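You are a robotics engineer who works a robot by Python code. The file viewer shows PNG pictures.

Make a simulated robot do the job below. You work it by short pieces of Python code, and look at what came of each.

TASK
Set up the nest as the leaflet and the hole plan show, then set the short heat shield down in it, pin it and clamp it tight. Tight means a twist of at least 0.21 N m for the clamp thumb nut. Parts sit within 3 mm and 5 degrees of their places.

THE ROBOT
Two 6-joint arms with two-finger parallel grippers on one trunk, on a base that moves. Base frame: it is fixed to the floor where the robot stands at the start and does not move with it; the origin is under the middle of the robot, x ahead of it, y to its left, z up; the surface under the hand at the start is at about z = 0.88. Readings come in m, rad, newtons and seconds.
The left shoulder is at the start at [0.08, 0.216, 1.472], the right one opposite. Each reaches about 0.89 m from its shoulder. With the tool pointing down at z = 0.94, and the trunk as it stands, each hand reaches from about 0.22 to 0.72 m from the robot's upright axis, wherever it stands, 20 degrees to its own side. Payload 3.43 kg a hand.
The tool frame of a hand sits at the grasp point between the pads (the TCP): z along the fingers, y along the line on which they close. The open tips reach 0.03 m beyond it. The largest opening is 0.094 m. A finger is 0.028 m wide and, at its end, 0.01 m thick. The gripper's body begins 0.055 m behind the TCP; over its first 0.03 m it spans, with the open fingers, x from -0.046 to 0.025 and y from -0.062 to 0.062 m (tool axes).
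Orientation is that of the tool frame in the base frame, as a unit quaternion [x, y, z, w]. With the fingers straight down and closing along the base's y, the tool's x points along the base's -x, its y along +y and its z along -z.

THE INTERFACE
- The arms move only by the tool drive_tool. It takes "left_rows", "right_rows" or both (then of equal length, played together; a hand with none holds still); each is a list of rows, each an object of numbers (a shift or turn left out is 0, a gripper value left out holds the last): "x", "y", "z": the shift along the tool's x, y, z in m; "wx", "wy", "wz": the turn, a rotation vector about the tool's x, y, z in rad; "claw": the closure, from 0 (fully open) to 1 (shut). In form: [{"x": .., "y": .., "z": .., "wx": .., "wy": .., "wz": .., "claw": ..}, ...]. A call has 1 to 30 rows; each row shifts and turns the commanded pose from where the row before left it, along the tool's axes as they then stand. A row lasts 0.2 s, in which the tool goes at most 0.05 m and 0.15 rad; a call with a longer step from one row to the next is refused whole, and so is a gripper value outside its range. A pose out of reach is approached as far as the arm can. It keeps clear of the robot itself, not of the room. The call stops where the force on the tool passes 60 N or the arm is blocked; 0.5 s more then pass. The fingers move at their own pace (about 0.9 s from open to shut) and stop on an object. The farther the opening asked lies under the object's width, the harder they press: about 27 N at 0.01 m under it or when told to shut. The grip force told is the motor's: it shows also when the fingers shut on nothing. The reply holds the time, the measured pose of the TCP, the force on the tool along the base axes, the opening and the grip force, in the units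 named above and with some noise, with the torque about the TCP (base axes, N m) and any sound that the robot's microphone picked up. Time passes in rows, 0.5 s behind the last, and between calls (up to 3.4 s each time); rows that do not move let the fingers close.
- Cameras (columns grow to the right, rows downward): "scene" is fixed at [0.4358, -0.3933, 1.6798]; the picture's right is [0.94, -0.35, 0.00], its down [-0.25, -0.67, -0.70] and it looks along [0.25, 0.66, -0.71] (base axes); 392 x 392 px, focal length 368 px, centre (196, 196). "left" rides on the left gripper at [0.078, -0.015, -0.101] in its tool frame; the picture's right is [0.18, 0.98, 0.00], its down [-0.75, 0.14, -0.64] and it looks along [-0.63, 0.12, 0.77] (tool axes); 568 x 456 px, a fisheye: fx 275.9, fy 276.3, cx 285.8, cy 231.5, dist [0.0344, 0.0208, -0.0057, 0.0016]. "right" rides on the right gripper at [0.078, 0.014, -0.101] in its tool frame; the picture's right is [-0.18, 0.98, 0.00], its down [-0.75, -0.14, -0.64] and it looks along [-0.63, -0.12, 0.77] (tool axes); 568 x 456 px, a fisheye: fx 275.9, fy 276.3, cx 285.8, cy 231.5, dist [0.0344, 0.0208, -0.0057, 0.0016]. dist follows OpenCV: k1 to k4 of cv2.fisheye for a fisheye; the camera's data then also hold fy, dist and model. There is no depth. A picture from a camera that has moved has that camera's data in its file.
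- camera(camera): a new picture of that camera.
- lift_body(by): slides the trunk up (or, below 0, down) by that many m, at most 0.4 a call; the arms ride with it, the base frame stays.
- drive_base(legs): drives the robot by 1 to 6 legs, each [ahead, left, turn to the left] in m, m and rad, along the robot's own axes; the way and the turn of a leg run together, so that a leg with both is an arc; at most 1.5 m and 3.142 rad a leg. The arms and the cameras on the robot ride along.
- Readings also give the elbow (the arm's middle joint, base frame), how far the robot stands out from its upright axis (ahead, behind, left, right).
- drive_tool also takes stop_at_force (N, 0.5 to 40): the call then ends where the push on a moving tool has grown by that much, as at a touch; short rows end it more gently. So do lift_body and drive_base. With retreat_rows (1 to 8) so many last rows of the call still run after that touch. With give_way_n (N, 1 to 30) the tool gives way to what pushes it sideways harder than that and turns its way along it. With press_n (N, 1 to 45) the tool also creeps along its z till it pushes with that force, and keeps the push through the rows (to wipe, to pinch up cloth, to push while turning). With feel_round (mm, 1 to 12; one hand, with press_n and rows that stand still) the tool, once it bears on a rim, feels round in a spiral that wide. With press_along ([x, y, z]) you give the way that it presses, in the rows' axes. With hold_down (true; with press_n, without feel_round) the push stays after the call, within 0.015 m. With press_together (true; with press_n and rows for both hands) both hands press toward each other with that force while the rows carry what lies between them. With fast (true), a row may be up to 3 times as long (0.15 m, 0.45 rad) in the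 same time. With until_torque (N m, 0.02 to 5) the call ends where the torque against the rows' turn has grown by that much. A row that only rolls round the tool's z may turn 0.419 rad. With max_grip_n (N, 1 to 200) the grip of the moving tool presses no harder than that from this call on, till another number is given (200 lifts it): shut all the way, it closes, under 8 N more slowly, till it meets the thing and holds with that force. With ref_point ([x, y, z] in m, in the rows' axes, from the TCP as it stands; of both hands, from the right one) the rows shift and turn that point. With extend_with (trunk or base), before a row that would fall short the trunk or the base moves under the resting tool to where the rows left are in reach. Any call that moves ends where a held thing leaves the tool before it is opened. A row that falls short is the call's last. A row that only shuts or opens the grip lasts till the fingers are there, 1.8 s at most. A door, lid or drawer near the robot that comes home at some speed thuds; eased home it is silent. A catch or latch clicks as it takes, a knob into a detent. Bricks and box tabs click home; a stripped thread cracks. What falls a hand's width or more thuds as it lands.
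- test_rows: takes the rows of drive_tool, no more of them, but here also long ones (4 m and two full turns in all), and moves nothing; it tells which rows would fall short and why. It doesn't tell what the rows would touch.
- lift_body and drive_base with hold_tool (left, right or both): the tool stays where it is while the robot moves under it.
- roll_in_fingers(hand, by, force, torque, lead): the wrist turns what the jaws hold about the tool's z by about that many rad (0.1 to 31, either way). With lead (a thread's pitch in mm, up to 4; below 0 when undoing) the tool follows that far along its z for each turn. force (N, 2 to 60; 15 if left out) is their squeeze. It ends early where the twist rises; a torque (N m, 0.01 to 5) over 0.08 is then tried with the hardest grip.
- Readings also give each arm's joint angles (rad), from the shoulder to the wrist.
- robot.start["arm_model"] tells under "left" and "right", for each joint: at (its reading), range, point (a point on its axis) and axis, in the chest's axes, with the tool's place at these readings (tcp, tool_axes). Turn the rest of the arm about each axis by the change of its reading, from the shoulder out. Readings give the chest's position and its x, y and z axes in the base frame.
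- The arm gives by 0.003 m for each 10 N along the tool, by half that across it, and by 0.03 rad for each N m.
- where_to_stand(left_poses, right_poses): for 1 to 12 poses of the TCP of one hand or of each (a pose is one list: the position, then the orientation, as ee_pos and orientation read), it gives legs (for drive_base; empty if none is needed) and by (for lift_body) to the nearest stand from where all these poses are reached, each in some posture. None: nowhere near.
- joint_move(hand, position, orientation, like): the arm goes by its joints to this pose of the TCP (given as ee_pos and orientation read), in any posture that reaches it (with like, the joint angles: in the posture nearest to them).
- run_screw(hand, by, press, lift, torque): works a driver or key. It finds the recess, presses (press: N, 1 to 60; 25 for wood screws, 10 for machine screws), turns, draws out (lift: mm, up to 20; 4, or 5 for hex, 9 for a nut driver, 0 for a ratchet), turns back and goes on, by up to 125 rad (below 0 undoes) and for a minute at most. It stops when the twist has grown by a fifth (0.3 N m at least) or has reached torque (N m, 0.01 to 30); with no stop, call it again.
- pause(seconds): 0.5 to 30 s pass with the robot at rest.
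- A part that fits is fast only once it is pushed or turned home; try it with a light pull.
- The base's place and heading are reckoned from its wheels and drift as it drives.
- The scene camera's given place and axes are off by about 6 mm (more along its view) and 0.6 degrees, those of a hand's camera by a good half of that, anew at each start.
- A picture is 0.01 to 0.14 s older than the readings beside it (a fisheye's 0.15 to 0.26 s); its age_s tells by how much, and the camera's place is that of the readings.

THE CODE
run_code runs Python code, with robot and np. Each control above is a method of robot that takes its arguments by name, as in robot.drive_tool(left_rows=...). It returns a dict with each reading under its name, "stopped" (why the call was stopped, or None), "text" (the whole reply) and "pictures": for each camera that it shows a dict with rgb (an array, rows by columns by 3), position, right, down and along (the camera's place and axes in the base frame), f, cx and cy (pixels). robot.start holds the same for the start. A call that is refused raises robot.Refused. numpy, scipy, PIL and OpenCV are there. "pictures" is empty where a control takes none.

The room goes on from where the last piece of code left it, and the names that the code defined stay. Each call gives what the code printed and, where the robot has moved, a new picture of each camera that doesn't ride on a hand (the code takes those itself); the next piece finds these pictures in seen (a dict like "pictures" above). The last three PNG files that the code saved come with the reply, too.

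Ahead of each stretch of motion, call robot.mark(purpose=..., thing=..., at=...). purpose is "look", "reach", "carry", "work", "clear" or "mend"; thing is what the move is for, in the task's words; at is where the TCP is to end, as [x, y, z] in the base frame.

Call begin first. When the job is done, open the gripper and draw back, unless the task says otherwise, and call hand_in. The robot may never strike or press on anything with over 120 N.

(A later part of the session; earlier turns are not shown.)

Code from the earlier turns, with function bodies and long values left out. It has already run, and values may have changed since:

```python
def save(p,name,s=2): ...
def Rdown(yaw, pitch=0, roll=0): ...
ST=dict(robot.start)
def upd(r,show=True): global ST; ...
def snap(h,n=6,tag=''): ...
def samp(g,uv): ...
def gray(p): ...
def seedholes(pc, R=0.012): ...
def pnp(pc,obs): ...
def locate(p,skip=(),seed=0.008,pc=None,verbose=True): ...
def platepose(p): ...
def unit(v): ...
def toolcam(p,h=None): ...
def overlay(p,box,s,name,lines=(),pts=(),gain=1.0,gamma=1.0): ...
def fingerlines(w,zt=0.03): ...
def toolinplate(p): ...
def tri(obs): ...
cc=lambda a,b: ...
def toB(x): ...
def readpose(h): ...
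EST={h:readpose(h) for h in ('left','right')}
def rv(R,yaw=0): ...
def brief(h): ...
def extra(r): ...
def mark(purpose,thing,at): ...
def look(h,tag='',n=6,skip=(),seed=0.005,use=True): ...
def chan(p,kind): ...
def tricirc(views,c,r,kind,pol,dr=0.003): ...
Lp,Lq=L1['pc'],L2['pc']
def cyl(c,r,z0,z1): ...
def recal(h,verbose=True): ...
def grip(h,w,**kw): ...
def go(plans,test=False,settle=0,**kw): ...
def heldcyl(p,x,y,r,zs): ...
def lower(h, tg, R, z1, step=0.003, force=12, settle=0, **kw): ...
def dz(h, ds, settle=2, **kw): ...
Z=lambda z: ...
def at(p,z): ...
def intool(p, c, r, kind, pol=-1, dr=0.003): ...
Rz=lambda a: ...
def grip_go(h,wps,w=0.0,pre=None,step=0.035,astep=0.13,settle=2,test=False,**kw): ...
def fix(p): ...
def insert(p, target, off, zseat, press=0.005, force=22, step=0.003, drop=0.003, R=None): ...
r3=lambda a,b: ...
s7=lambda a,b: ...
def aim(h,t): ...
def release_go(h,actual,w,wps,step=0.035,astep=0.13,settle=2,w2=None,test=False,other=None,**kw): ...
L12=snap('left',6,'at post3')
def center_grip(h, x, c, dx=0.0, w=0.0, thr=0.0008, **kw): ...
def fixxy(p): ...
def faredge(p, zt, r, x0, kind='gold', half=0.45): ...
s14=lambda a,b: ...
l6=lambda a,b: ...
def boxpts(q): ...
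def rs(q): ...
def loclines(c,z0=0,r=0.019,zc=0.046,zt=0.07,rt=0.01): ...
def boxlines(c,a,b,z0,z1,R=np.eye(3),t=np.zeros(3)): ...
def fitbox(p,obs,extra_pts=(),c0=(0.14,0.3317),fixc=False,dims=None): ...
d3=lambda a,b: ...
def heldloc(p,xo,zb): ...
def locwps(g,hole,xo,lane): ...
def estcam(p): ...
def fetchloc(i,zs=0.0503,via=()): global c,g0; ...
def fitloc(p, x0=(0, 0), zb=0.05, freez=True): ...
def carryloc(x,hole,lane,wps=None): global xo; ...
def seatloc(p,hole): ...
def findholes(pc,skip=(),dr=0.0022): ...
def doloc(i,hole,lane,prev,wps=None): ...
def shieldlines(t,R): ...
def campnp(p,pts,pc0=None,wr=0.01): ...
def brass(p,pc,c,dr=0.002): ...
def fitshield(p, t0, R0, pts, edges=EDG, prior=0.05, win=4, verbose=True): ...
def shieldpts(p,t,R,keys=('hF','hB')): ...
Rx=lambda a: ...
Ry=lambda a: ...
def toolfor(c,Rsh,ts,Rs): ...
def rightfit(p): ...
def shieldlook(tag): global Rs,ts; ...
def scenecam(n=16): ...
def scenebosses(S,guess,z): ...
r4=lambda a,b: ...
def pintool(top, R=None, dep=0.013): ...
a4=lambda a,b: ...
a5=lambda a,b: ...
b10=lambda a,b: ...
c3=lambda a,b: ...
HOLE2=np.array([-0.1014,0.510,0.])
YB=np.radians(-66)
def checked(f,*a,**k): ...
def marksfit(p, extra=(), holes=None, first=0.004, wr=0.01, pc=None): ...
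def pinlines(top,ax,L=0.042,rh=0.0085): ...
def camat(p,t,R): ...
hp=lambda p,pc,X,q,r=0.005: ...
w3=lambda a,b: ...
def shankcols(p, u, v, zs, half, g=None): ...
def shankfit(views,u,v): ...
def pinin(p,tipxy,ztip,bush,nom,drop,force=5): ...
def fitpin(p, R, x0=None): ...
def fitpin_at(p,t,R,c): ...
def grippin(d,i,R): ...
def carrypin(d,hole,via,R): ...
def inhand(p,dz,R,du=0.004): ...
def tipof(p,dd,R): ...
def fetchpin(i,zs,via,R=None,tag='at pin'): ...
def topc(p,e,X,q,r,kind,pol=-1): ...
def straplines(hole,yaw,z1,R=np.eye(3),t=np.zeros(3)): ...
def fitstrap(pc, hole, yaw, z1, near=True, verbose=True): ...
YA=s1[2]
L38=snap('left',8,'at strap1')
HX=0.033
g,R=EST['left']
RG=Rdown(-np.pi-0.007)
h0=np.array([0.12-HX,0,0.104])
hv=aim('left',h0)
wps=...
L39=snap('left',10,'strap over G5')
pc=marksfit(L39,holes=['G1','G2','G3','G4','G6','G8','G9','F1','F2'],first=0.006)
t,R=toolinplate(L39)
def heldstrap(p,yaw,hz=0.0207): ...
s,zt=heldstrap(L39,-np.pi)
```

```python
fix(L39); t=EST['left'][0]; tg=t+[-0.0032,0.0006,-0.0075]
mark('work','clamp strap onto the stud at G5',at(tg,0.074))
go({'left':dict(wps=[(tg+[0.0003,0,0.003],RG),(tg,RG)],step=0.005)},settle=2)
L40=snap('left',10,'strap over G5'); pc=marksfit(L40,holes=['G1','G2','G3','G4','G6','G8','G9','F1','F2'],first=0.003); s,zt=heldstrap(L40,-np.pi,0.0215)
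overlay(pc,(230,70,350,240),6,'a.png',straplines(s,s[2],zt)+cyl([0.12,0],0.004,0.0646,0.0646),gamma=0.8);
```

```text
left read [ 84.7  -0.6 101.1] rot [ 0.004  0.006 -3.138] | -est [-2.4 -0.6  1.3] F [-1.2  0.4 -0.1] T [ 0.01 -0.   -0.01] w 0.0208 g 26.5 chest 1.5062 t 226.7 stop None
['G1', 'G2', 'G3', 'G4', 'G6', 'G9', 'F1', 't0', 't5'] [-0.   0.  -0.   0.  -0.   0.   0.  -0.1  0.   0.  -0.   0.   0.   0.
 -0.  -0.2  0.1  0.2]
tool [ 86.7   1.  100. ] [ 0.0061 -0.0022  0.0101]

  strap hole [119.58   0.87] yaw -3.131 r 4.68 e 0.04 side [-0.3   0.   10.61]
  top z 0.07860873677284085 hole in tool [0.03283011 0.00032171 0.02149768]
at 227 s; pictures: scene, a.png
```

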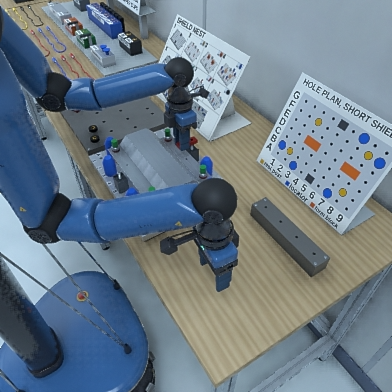

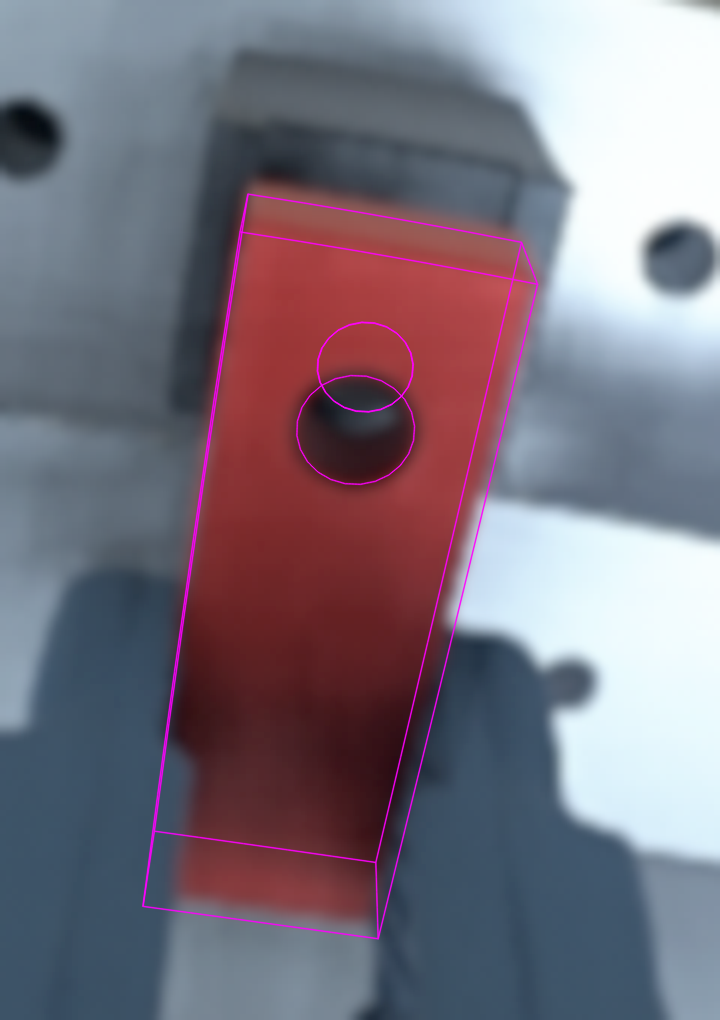

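```python
fix(L40); t=EST['left'][0]; tg=at(t+[0.0004,-0.0007,0],0.0725)
lower('left',tg,RG,t[2]-0.001,step=0.002,force=4,settle=2)
L41=snap('left',10,'strap on G5'); pc=marksfit(L41,holes=['G1','G2','G3','G4','G6','G8','G9','F1','F2'],first=0.003)
overlay(pc,(200,40,380,240),5,'a.png',straplines([0.12,0],np.pi,0.053)+cyl([0.12,0],0.004,0.0646,0.0646),gamma=0.8);
```

```text
["stopped in row 15 (left hand): the force on the tool changed by as much as was asked; the commanded pose now lies on the row's line, as far along as the tool got"]
left read [85.  -1.4 77.3] rot [ 0.004  0.006 -3.138] | -est [-2.1 -1.6  4.8] F [-0.1 -0.8  0.7] T [-0.02  0.08  0.  ] w 0.0208 g 26.9 chest 1.5062 t 230.3 stop stopped in row 15 (left hand): the force on the tool changed by as much as was asked; the commanded pose now lies on the row's line, as far along as the tool got
['G1', 'G2', 'G3', 'G4', 'G6', 'G9', 'F1', 't0', 't5'] [-0.   0.  -0.   0.  -0.1  0.1  0.  -0.   0.   0.  -0.  -0.   0.  -0.
  0.  -0.2  0.   0.1]
tool [87.8  0.3 76.6] [ 0.0055 -0.0014  0.0103]
at 230 s; pictures: scene, a.png
```

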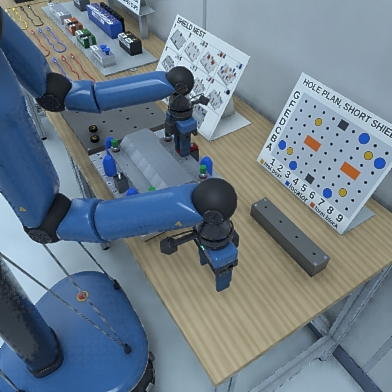

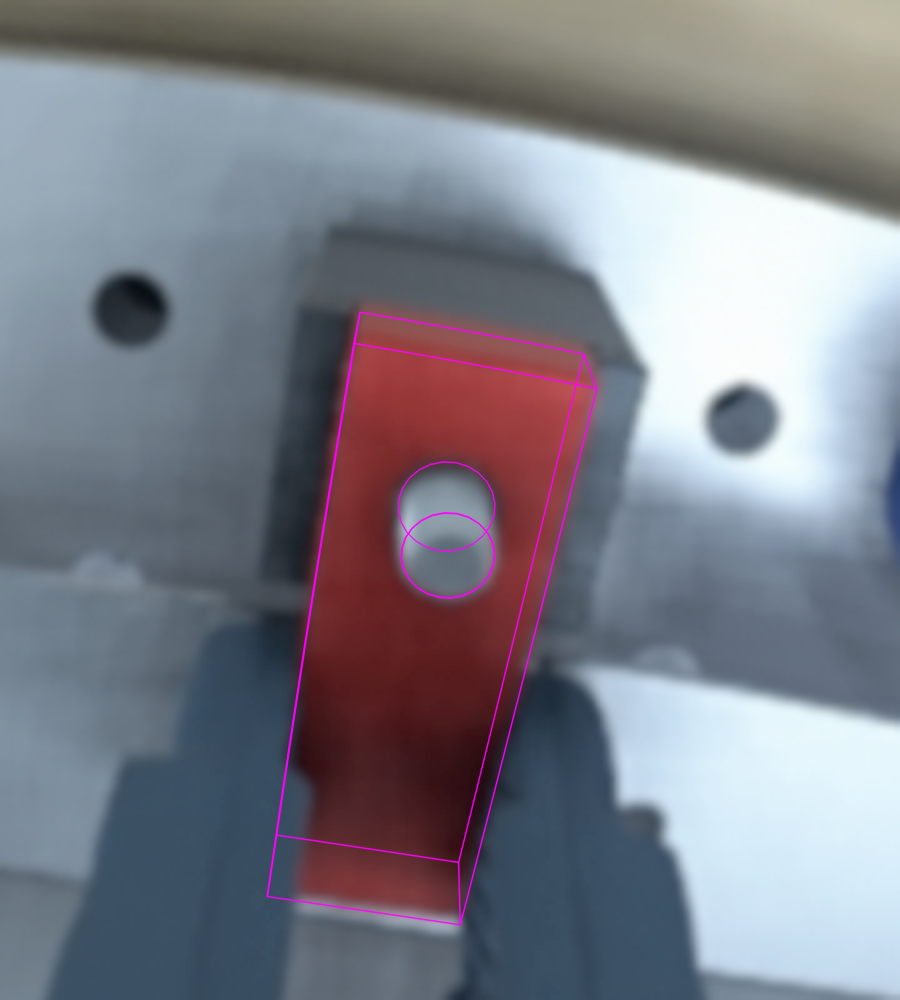

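```python
EST['left']=(toolinplate(L41)[0],RG); p0=EST['left'][0]
s2=fitstrap(L12['pc'] if L12.get('pc') else Lp,HOLE2,YB,0.0); HOLE2=at(s2,0); YB=s2[2]
RB=Rdown(YB-0.01); g0=at(HOLE2+0.0325*np.array([np.cos(YB),np.sin(YB),0]),0.0205); g=aim('left',g0)+[0.002,0,-0.001]
wps=[(at(p0,0.1),RG),(at(p0+[-0.003,0.025,0],0.122),Rdown(-3.0)),(np.array([0.0,0.25,0.12]),Rdown(-2.0)),(at(g+[0.008,-0.02,0],0.075),RB),(at(g,0.05),RB),(g,RB)]
mark('reach','strap',g0)
checked(release_go,'left',p0[2],0.044,wps,step=0.042); EST['left']=(g0,RB)
L42=snap('left',8,'at strap2'); pcL=marksfit(L42,holes=['G1'],first=0.005)
overlay(pcL,(0,0,568,300),3,'b.png',straplines(HOLE2,YB,0));
S5=scenecam(); overlay(S5,(150,115,225,190),12,'a.png',straplines([0.12,0],np.pi,0.053));
```

```text
strap hole [-101.01  510.97] yaw -1.1615 r 4.14 e 0.09 side [-2.800e-01 -1.000e-02  1.125e+01]
left read [-95.  477.4  22.5] rot [ 0.004  0.002 -1.164] | -est [-7.8 -1.8  5.6] F [-1.  -0.2 12.7] T [-0.26  0.27 -0.03] w 0.0439 g 0.0 chest 1.507 t 235.2 stop None
['t4', 't7'] [-0. -0.  0.  0.]
tool [-90.6 482.9  21.8] [-0.0029  0.0026  0.0032]
at 235 s; pictures: scene, b.png, a.png
```

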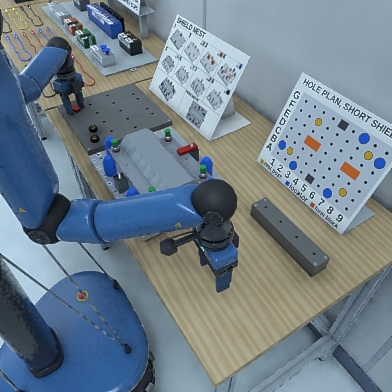

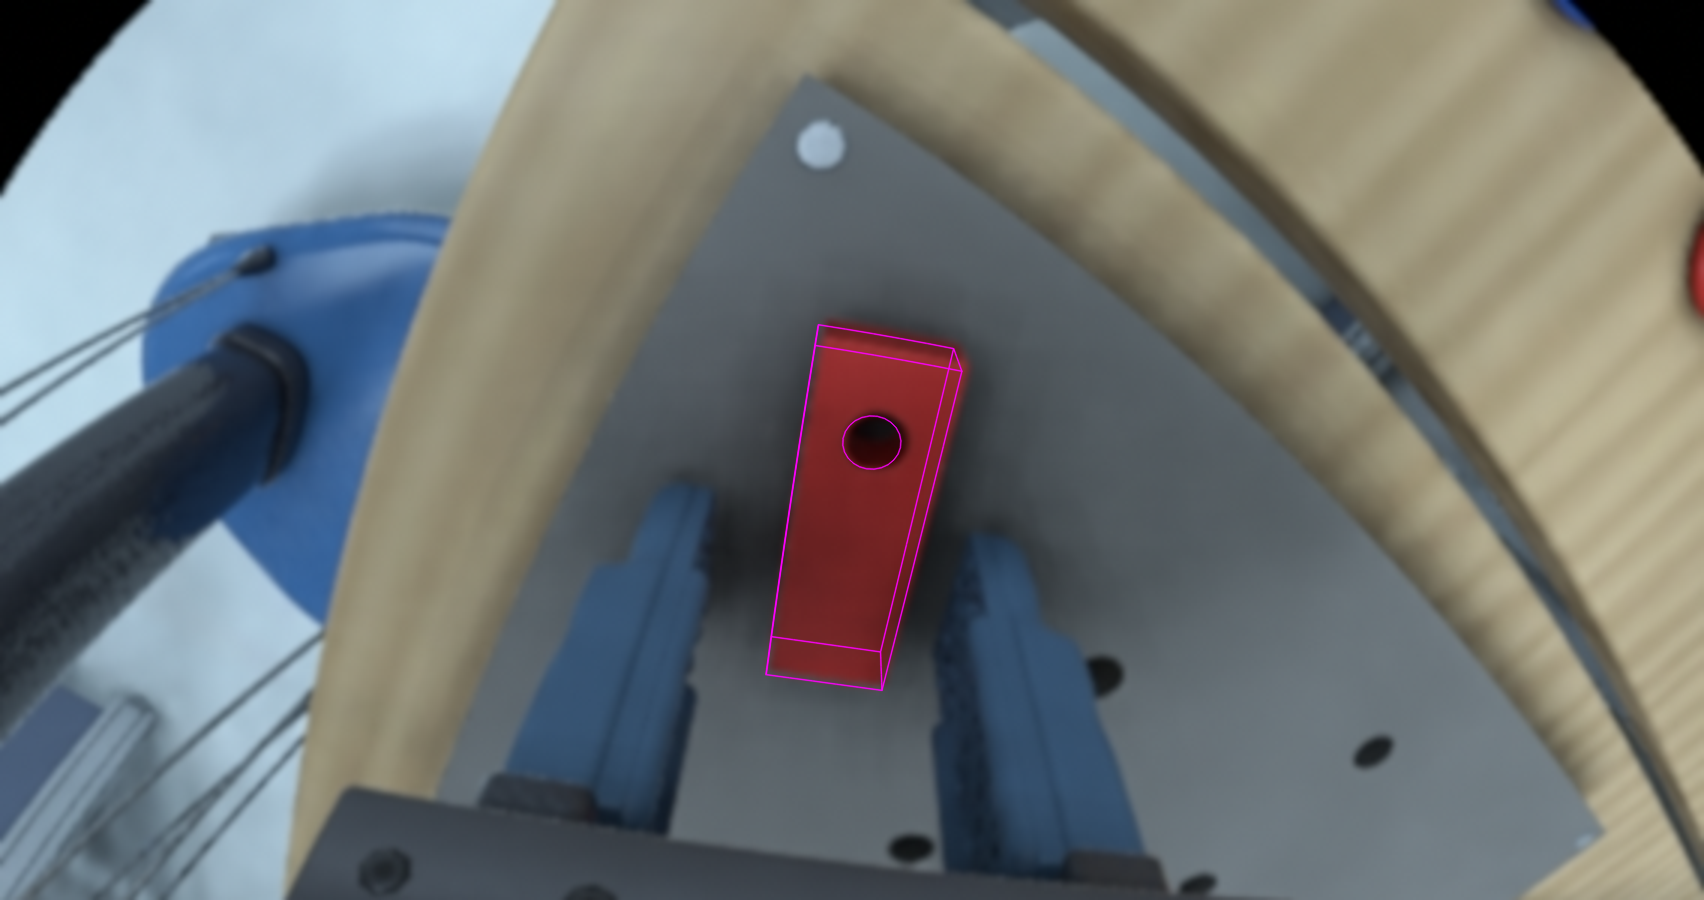

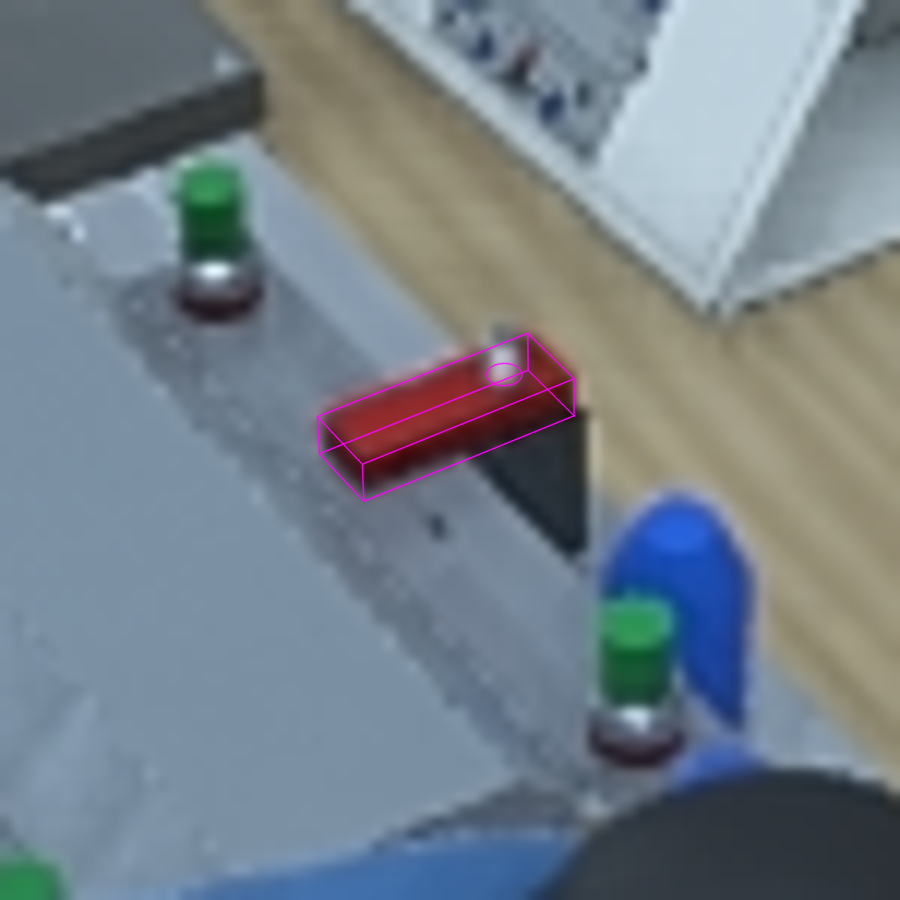

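```python
import inspect
t,R=toolinplate(L42); print(t,rv(R), YB)
s=fitstrap(L42['pc'],HOLE2,YB,0.0)
print('hole in tool',R.T@(at(s,0.0)-t))
print(readpose('left')[0])
overlay(L42['pc'],(150,130,420,420),3,'a.png',straplines(s[:2],s[2],0.0),gamma=0.7)
print(ST['text'] if 'text' in ST else '')
```

```text
[-0.09059961  0.48287286  0.02177879] [-4.06305786e-03  5.67255214e-04 -1.16825880e+00] -1.1614770193091815
  strap hole [-100.47  511.57] yaw -1.1718 r 4.71 e 0.09 side [-0.05  0.   11.08]
hole in tool [0.03030378 0.00223958 0.02172056]
[-0.09504302  0.47736791  0.0225    ]
clock: 235.2
left_ee_pos: [0.4195, 0.8741, 0.9305]
left_orientation: [0.457, 0.89, 0.002, -0.001]
left_contact_force: [-0.9, -0.4, 12.7]
left_mean force: [-0.65, -0.17, 12.33]
left_wrist_torque: [-0.31, 0.21, -0.03]
left_grip_width: 0.0439
left_grasp_force: 0.0
left_joint angles: [0.822, 0.03, 0.0, 1.621, 0.0, -1.649, -1.984]
left_elbow: [0.2566, 0.5993, 1.1462]
right_ee_pos: [0.62, -0.0046, 1.0205]
right_orientation: [-0.061, 0.998, 0.003, 0.019]
right_contact_force: [-0.1, -0.9, -0.6]
right_mean force: [-0.15, -0.34, 0.21]
right_wrist_torque: [0.02, -0.01, -0.01]
right_grip_width: 0.0597
right_grasp_force: 0.1
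right_joint angles: [0.675, -0.066, 0.0, 2.019, 0.026, -1.922, -0.576]
right_elbow: [0.338, 0.1334, 1.1449]
left joints allow a turn about the tool's z of: [0.873, -4.887]
trunk travel left (down, up): [-0.838, 0.002]
robot x, y, heading: [0.1964, 0.3332, 0.216]
stands out: [0.386, 0.351, 0.575, 0.472]
chest position: [0.1987, 0.3301, 1.507]
chest axes: [[0.9774, 0.2116, 0.0012], [-0.2116, 0.9774, 0.0017], [-0.0008, -0.0019, 1.0]]
at 235 s; pictures: a.png
```

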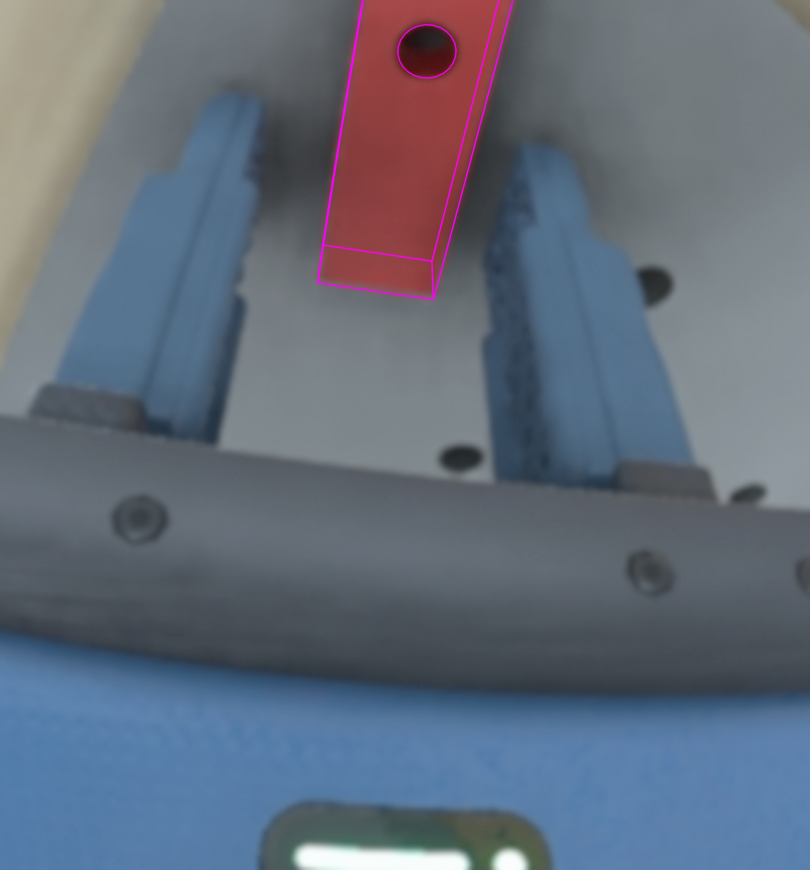

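```python
p,R=EST['left']
mark('reach','clamp strap',[-0.0875,0.481,0.023])
rows=[dict(z=-0.0042),dict(x=-0.0027,y=0.0022,z=-0.0003),dict(claw=1.0),dict(x=0.0),dict(x=0.0)]
r=upd(robot.drive_tool(left_rows=rows),False); extra(r)
EST['left']=(t+R@np.array([-0.0027,0.0022,-0.0008]),R); brief('left')
L43=snap('left',6,'strap2 gripped'); L43['est']=EST['left']; L43['read']=readpose('left')
L43['pc']=estcam(L43)
s,zt=heldstrap(L43,YB-0.01,0.0225)
overlay(L43['pc'],(150,110,420,400),3,'a.png',straplines(s[:2],s[2],zt),gamma=0.7)
```

```text
left read [-90.4 474.5  22.7] rot [ 0.004 -0.005 -1.164] | -est [-2.9 -6.7  0.1] F [0.5 1.2 2.9] T [ 0.02  0.06 -0.03] w 0.021 g 26.8 chest 1.5071 t 237.0 stop None
  strap hole [-99.85 512.26] yaw -1.1847 r 4.75 e 0.12 side [ 0.03 -0.   11.03]
  top z 7.879016229209515e-05 hole in tool [0.03337606 0.0007029  0.0225    ]
at 237 s; pictures: scene, a.png
```

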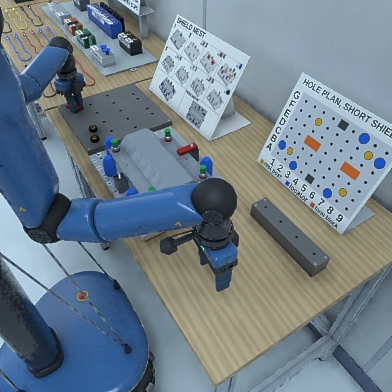

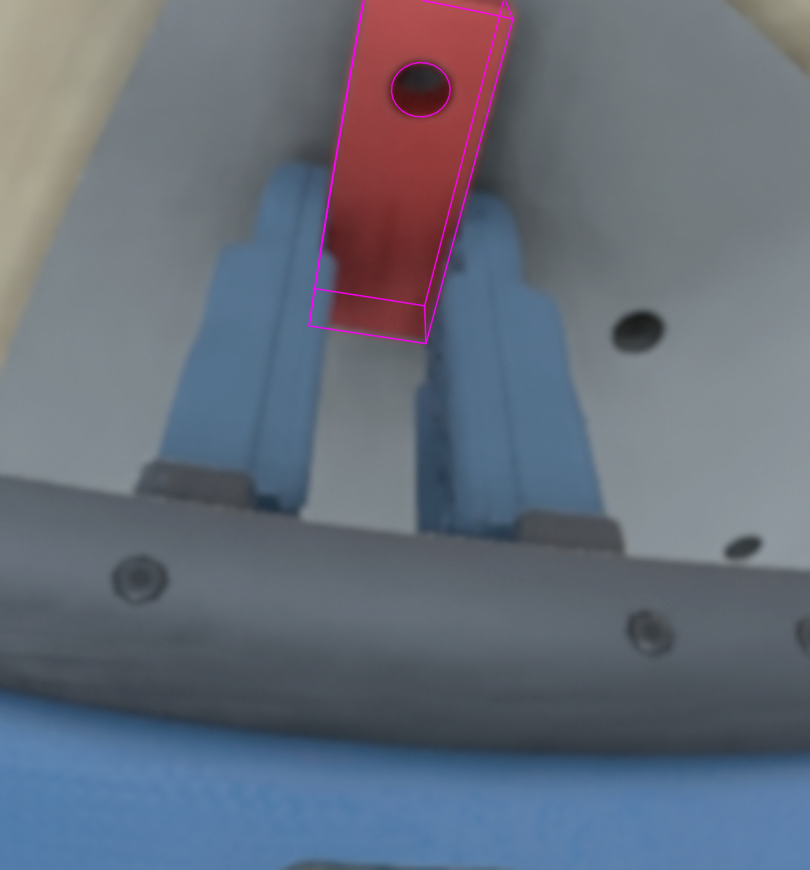

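```python
p,R=EST['left']
RA=Rdown(-0.007)
hv=np.array([-0.12+0.0334,0.0,0.1075])
# vision-minus-reading offset shrinks toward the plate: aim by the readings
off_now=p-readpose('left')[0]; print(off_now)
corr=off_now-np.array([0.002,0.0035,0.0]); corr[2]=0
wps=[(p+[0,-0.005,0.03],R),(np.array([-0.087,0.36,0.10]),Rdown(-0.8)),(np.array([-0.087,0.22,0.123]),Rdown(-0.35)),(np.array([-0.087,0.07,0.124]),Rdown(-0.03)),(np.array([hv[0],0.012,0.118])+corr,RA),(hv+corr,RA)]
mark('carry','clamp strap',hv)
r=checked(go,{'left':dict(wps=wps,step=0.04)},settle=2)
EST['left']=(hv,RA)
L44=snap('left',6,'strap2 hover'); L44['est']=EST['left']; L44['read']=readpose('left')
save(L44['rgb'],'a.png') if 'rgb' in L44 else None
print(readpose('left')[0])
```

```text
[ 0.0029215   0.00671934 -0.00012121]
left read [-85.5  -4.  105.7] rot [-0.002 -0.004 -0.003] | -est [ 0.1 -7.3 -1.8] F [-1.1  0.7 -0.3] T [ 0.01 -0.    0.01] w 0.021 g 26.9 chest 1.5071 t 240.4 stop None
Traceback (most recent call last):
  File "code103", line 12, in <module>
    save(L44['rgb'],'a.png') if 'rgb' in L44 else None
    ~~~~^^^^^^^^^^^^^^^^^^^^
  File "code1", line 7, in save
    im=Image.fromarray(p['rgb']); im=im.resize((im.width*s,im.height*s),Image.LANCZOS); im.save(name)
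                       ~^^^^^^^
IndexError: only integers, slices (`:`), ellipsis (`...`), numpy.newaxis (`None`) and integer or boolean arrays are valid indices
at 240 s; pictures: scene
```

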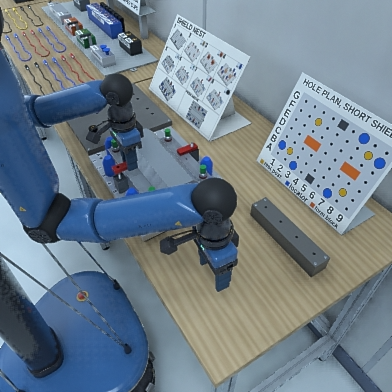

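```python
save(L44,'b.png')
L44['pc']=marksfit(L44)
t,R=toolinplate(L44); print(t,rv(R))
s,zt=heldstrap(L44,0.0,0.0225)
overlay(L44['pc'],(150,90,420,380),3,'a.png',straplines(s[:2],s[2],zt)+cyl(np.array([-0.12,0,0.0]),0.004,0.041,0.0646) if True else [],gamma=0.7)
```

```text
['A1', 'A4', 'A6', 'A9', 't0', 't1', 't2', 't3', 't5', 't6', 't7', 't9', 't10'] [-0.1  0.1  0.  -0.   0.  -0.1  0.   0.1 -0.1  0.  -0.1  0.1 -0.2  0.1
 -0.2  0.1  0.2 -0.1  0.2 -0.1  0.1 -0.1 -0.  -0.   0.   0. ]
tool [-85.9  -1.9 105.3] [-0.0028 -0.0065  0.008 ]

[-0.08591969 -0.00188345  0.10525133] [-0.00276859 -0.006486    0.00103364]
  strap hole [-118.94   -1.24] yaw -0.0052 r 4.76 e 0.07 side [-0.08  0.   10.93]
  top z 0.08253790180224493 hole in tool [0.03316406 0.00074504 0.02249687]
at 240 s; pictures: b.png, a.png
```

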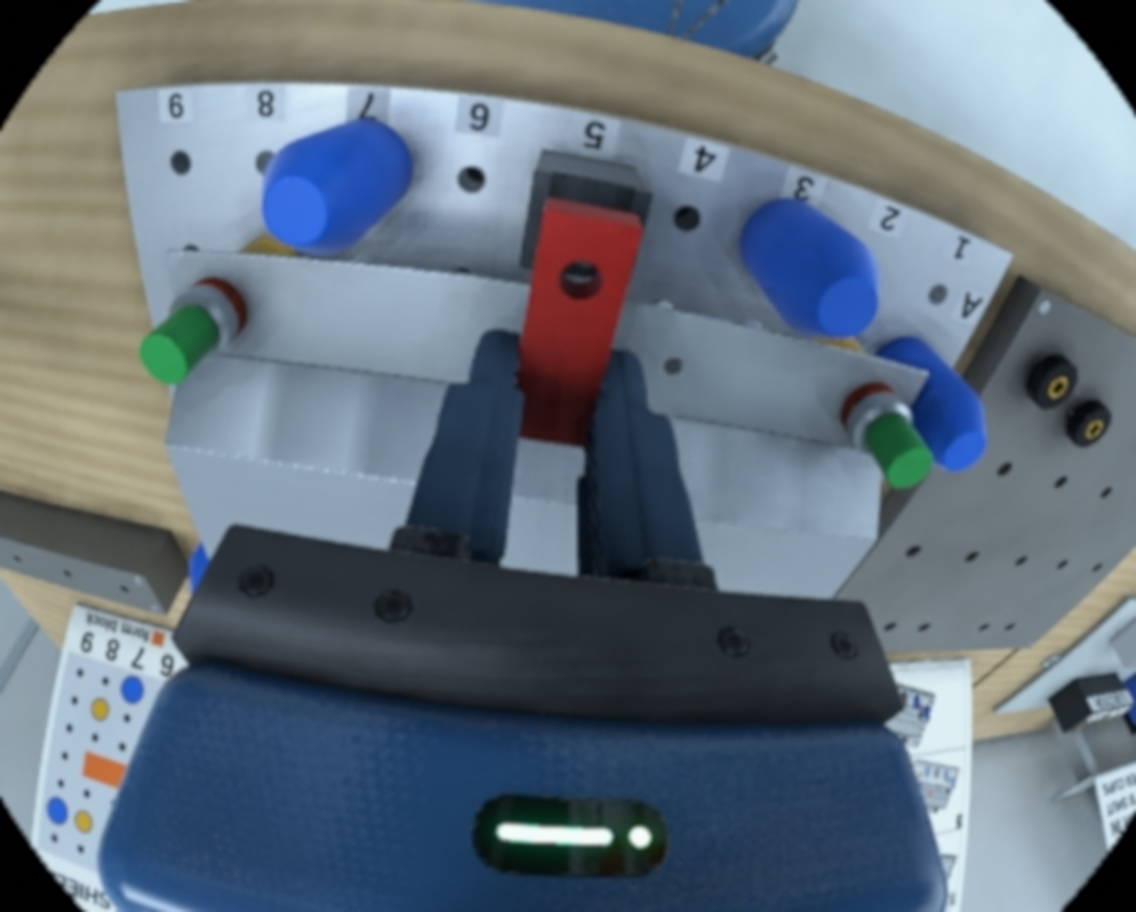

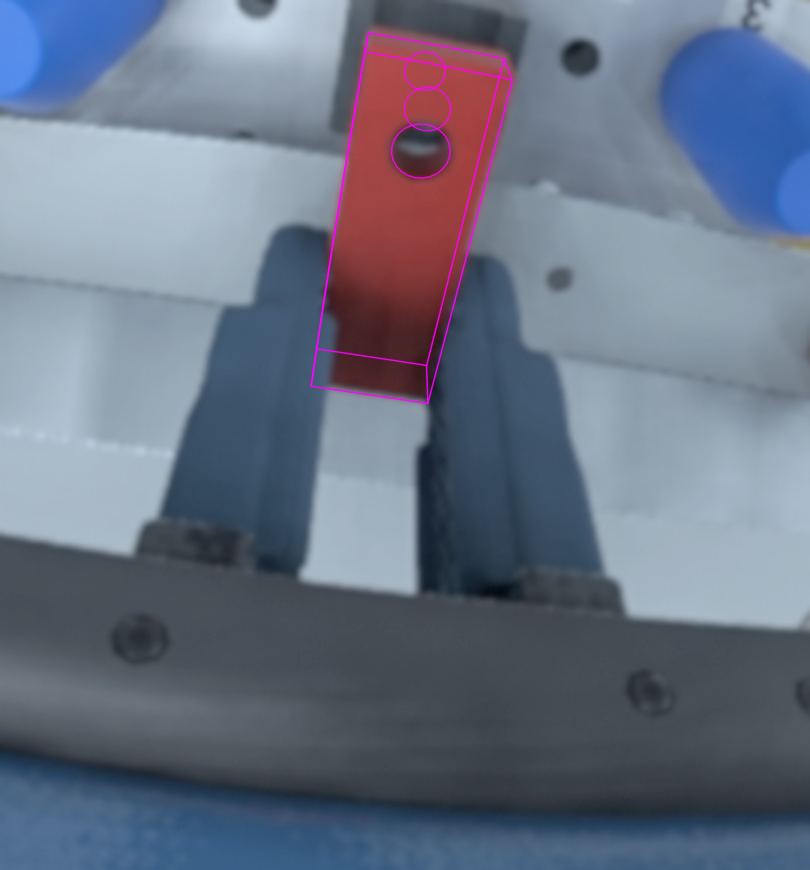

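```python
EST['left']=(t.copy(),RA)
tg=t+np.array([-0.12-s[0],0-s[1],-0.0042])
RA2=Rdown(-0.007+0.003)
mark('carry','clamp strap',[tg[0],tg[1],0.076])
r=go({'left':dict(wps=[(tg,RA2)])},settle=2)
L45=snap('left',6,'strap2 hover2'); L45['est']=EST['left']; L45['read']=readpose('left')
L45['pc']=marksfit(L45)
t,R=toolinplate(L45); print(t,rv(R))
s,zt=heldstrap(L45,0.0,0.0225)
overlay(L45['pc'],(200,90,380,270),4,'a.png',straplines(s[:2],s[2],zt)+cyl(np.array([-0.12,0,0.0]),0.004,0.041,0.0646),gamma=0.7)
```

```text
left read [-85.9  -1.3 101.7] rot [-0.    -0.004  0.005] | -est [ 1.1 -0.7  0.6] F [-0.7 -0.3 -0.2] T [-0.01 -0.05  0.01] w 0.021 g 26.7 chest 1.507 t 241.2 stop None
['A1', 'A4', 'A6', 'A9', 't0', 't1', 't2', 't3', 't5', 't6', 't7', 't9', 't10'] [-0.   0.   0.   0.   0.1 -0.1  0.   0.1 -0.3  0.2 -0.2  0.1 -0.  -0.
 -0.1  0.   0.4 -0.2  0.1 -0.1  0.2 -0.2 -0.3  0.1  0.1 -0. ]
tool [-87.1  -0.5 101.3] [-0.0039 -0.0068  0.0133]

[-0.08714527 -0.0004976   0.10127036] [-0.0038408  -0.00682816  0.00931885]
  strap hole [-120.24   -0.14] yaw 0.0036 r 4.8 e 0.06 side [-0.11 -0.   10.93]
  top z 0.07854631756260272 hole in tool [0.0332432  0.00075295 0.02249543]
at 241 s; pictures: scene, a.png
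```

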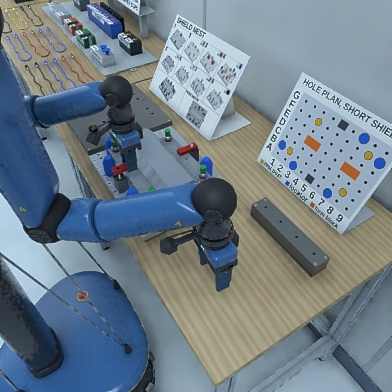

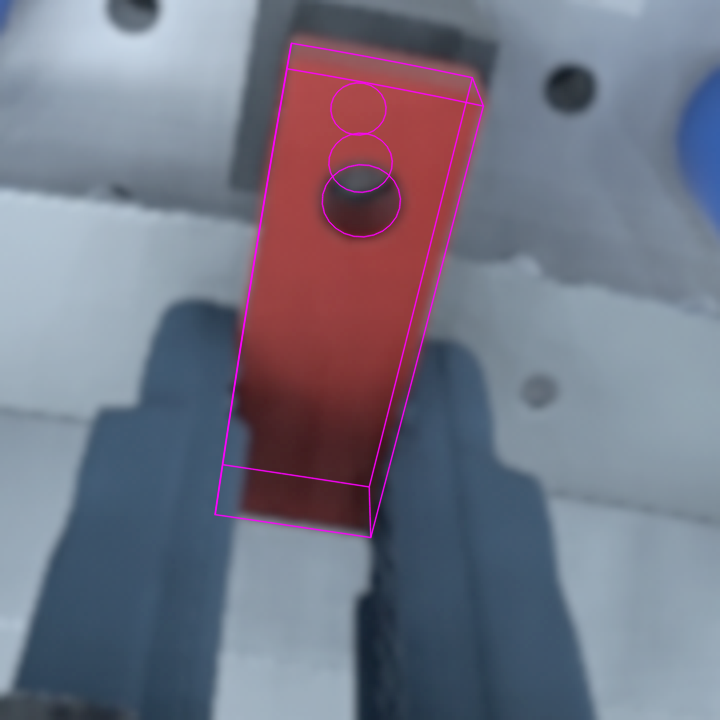

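```python
EST['left']=(t.copy(),RA2)
tg=np.array([t[0]+0.0001,t[1]+0.0001,0.0745])
r=lower('left',tg,RA2,t[2]-0.001,step=0.002,force=4,settle=2)
L46=snap('left',6,'strap2 down'); L46['est']=EST['left']; L46['read']=readpose('left')
L46['pc']=marksfit(L46)
t,R=toolinplate(L46); print(t,rv(R))
s,zt=heldstrap(L46,0.0,0.0225)
overlay(L46['pc'],(170,90,400,320),4,'a.png',straplines(s[:2],s[2],zt)+cyl(np.array([-0.12,0,0.0]),0.004,0.041,0.0646),gamma=0.7)
```

```text
["stopped in row 14 (left hand): the force on the tool changed by as much as was asked; the commanded pose now lies on the row's line, as far along as the tool got"]
left read [-86.4  -0.7  78.7] rot [-0.    -0.002  0.005] | -est [ 0.6 -0.3  4.2] F [-0.4  0.2  1.8] T [ 0.03  0.04 -0.04] w 0.021 g 27.2 chest 1.507 t 244.5 stop stopped in row 14 (left hand): the force on the tool changed by as much as was asked; the commanded pose now lies on the row's line, as far along as the tool got
['A1', 'A4', 'A6', 'A9', 't0', 't1', 't2', 't5', 't6'] [-0.1  0.  -0.   0.1  0.  -0.1 -0.   0.  -0.1  0.1 -0.  -0.  -0.2  0.1
  0.2 -0.1  0.1 -0.1]
tool [-86.8   0.5  79.3] [-0.0032 -0.0049  0.0132]

[-0.08679302  0.00050916  0.07926556] [-0.00315498 -0.00488344  0.00919611]
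  strap hole [-1.1913e+02 -1.0000e-02] yaw -0.006 r 5.06 e 1.02 side [ 0.8   0.   11.16]
  top z 0.05660527240672443 hole in tool [ 0.03244826 -0.00014856  0.02250316]
at 244 s; pictures: scene, a.png
```

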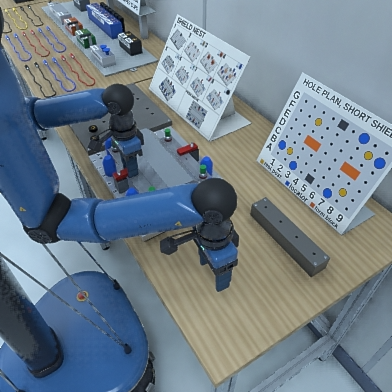

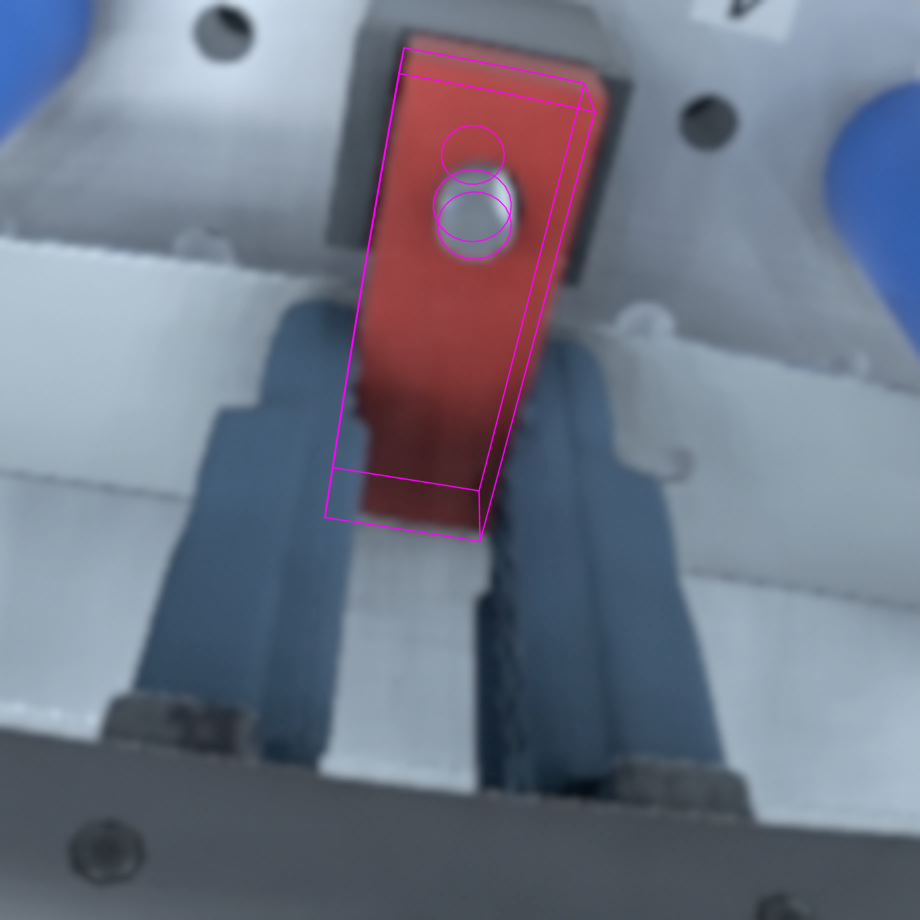

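```python
print(r['text'])
def boxl(u0,u1,v0,v1,z):
    c=np.array([[u0,v0,z],[u1,v0,z],[u1,v1,z],[u0,v1,z],[u0,v0,z]]); return [np.concatenate([np.linspace(c[i],c[i+1],10) for i in range(4)])]
ls=boxl(-0.134,-0.106,-0.0165,-0.012,0.0455)+boxl(-0.134,-0.106,0.012,0.0165,0.0455)
overlay(L46['pc'],(220,85,350,200),7,'a.png',ls,gamma=0.6)
overlay(L46['pc'],(220,85,350,200),7,'b.png',[],gamma=0.6)
try:
    overlay(L46['pc'],(100,85,480,330),3,'c.png',shieldlines(np.zeros(3),np.eye(3)),gamma=0.8)
except Exception as e: print(e)
```

```text
clock: 244.5
left_ee_pos: [0.5299, 0.4089, 0.9867]
left_orientation: [-0.11, 0.994, 0.0, 0.001]
left_contact_force: [-0.4, 0.1, 1.8]
left_wrist_torque: [0.02, 0.05, -0.04]
left_grip_width: 0.021
left_grasp_force: 27.2
left_joint angles: [-0.688, -0.052, 0.0, 1.897, -0.002, -1.843, 0.696]
left_elbow: [0.2493, 0.552, 1.1425]
right_ee_pos: [0.6193, -0.0029, 1.0211]
right_orientation: [-0.061, 0.998, 0.002, 0.019]
right_contact_force: [0.5, -0.2, 0.7]
right_wrist_torque: [0.0, 0.02, 0.02]
right_grip_width: 0.0597
right_grasp_force: 0.2
right_joint angles: [0.675, -0.066, 0.0, 2.021, 0.026, -1.923, -0.576]
right_elbow: [0.338, 0.1334, 1.1449]
left joints allow a turn about the tool's z of: [3.665, -2.269]
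trunk travel left (down, up): [-0.838, 0.002]
robot x, y, heading: [0.1964, 0.3332, 0.216]
stands out: [0.392, 0.351, 0.372, 0.47]
chest position: [0.2016, 0.3323, 1.507]
chest axes: [[0.9774, 0.2115, -0.0001], [-0.2115, 0.9774, 0.0001], [0.0001, 0.0, 1.0]]
stopped in row 14 (left hand): the force on the tool changed by as much as was asked; the commanded pose now lies on the row's line, as far along as the tool got
at 244 s; pictures: a.png, b.png, c.png
```

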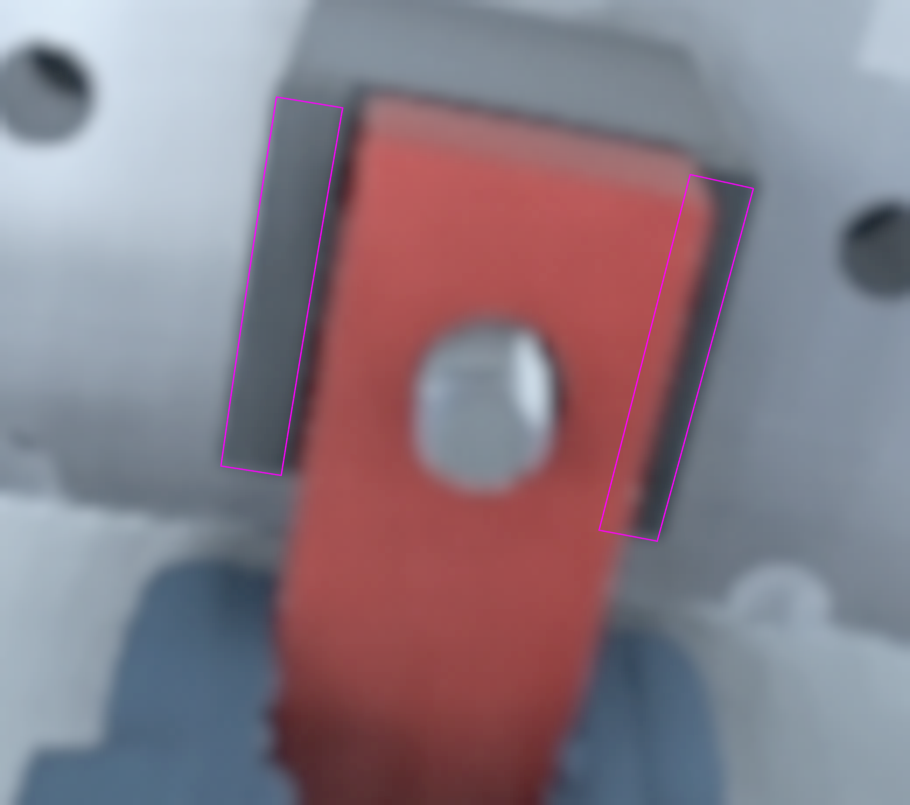

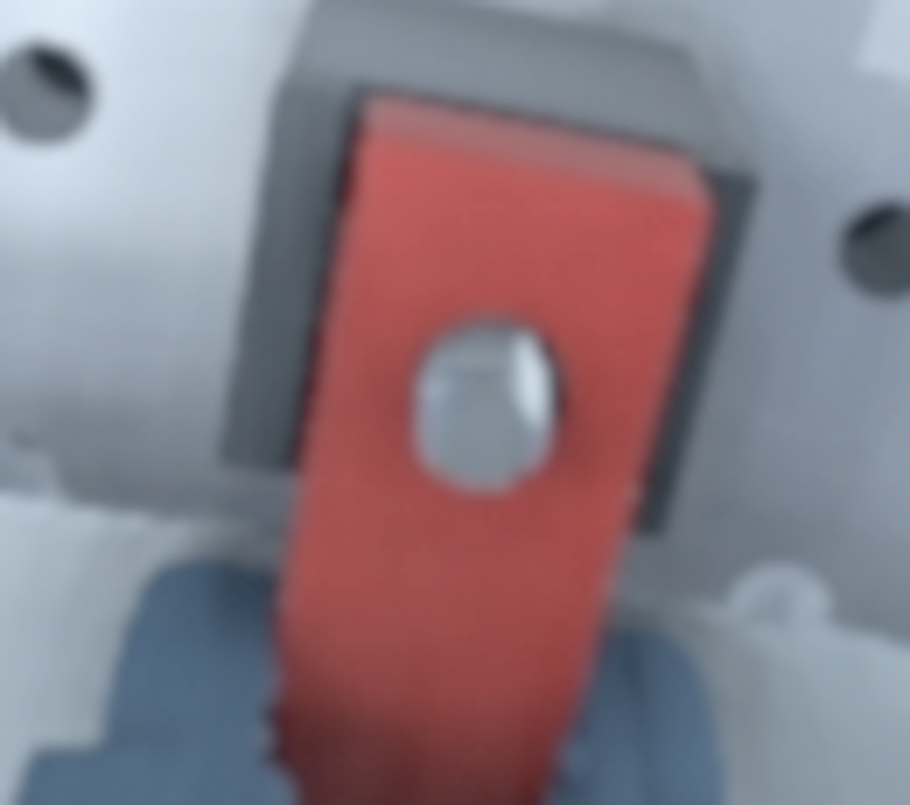

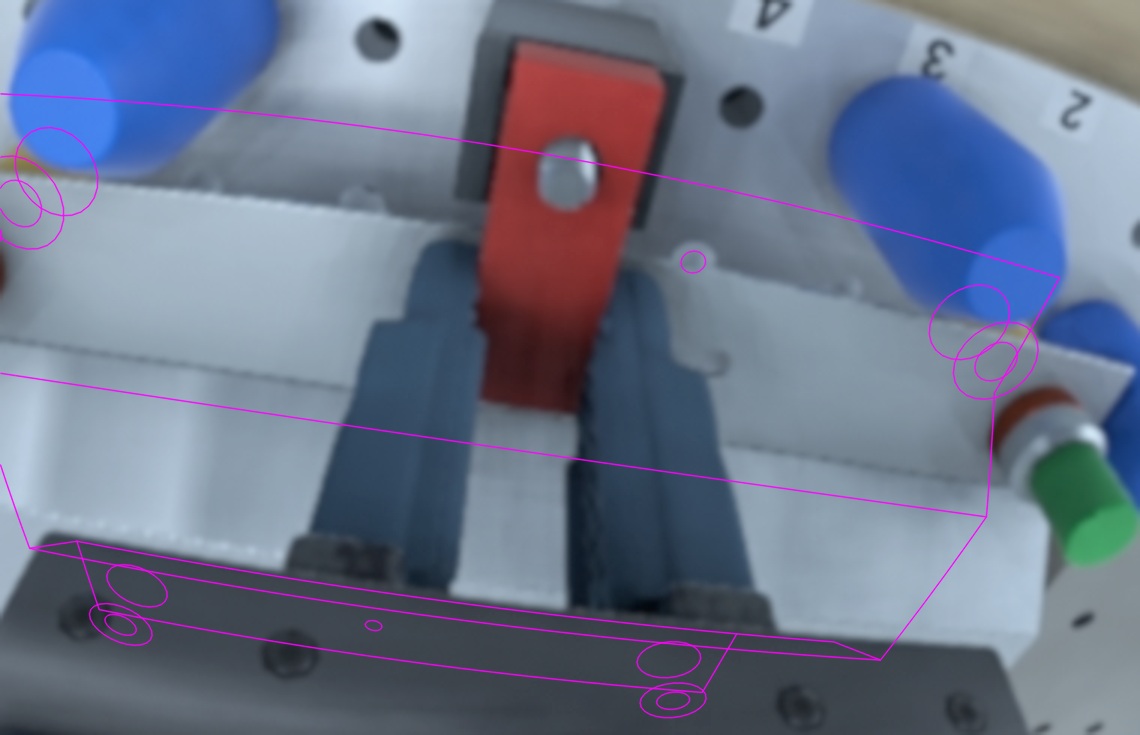

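```python
EST['left']=(t.copy(),RA2)
tg=np.array([t[0],t[1]-0.0009,0.0735])
r=lower('left',tg,RA2,t[2]+0.0003,step=0.0012,force=5,settle=2)
L47=snap('left',6,'strap2 down2'); L47['est']=EST['left']; L47['read']=readpose('left')
L47['pc']=marksfit(L47)
t,R=toolinplate(L47); print(t,rv(R))
s,zt=heldstrap(L47,0.0,0.0225)
overlay(L47['pc'],(220,85,350,200),7,'a.png',ls,gamma=0.6)
```

```text
["stopped in row 8 (left hand): the force on the tool changed by as much as was asked; the commanded pose now lies on the row's line, as far along as the tool got"]
left read [-85.3  -2.   76. ] rot [-0.    -0.004  0.005] | -est [ 1.5 -1.7  2.5] F [ 0.4 -0.4  1.2] T [ 0.03 -0.02  0.02] w 0.021 g 26.8 chest 1.507 t 246.7 stop stopped in row 8 (left hand): the force on the tool changed by as much as was asked; the commanded pose now lies on the row's line, as far along as the tool got
['A1', 'A4', 'A6', 'A9', 't0', 't1', 't2', 't3', 't5', 't6'] [-0.   0.1 -0.   0.1  0.  -0.  -0.  -0.  -0.1  0.1 -0.1  0.1 -0.   0.
 -0.1 -0.   0.1 -0.1  0.2 -0.1]
tool [-86.9  -0.3  75.3] [-0.0034 -0.0053  0.0131]

[-0.08694749 -0.00033103  0.07529968] [-0.00339178 -0.00526347  0.00905046]
  strap hole [-120.29   -0.76] yaw -0.0049 r 4.53 e 0.85 side [ 0.7   0.   11.15]
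  top z 0.05262693497424046 hole in tool [ 3.34649625e-02 -4.71101793e-05  2.24977207e-02]
at 247 s; pictures: scene, a.png
```

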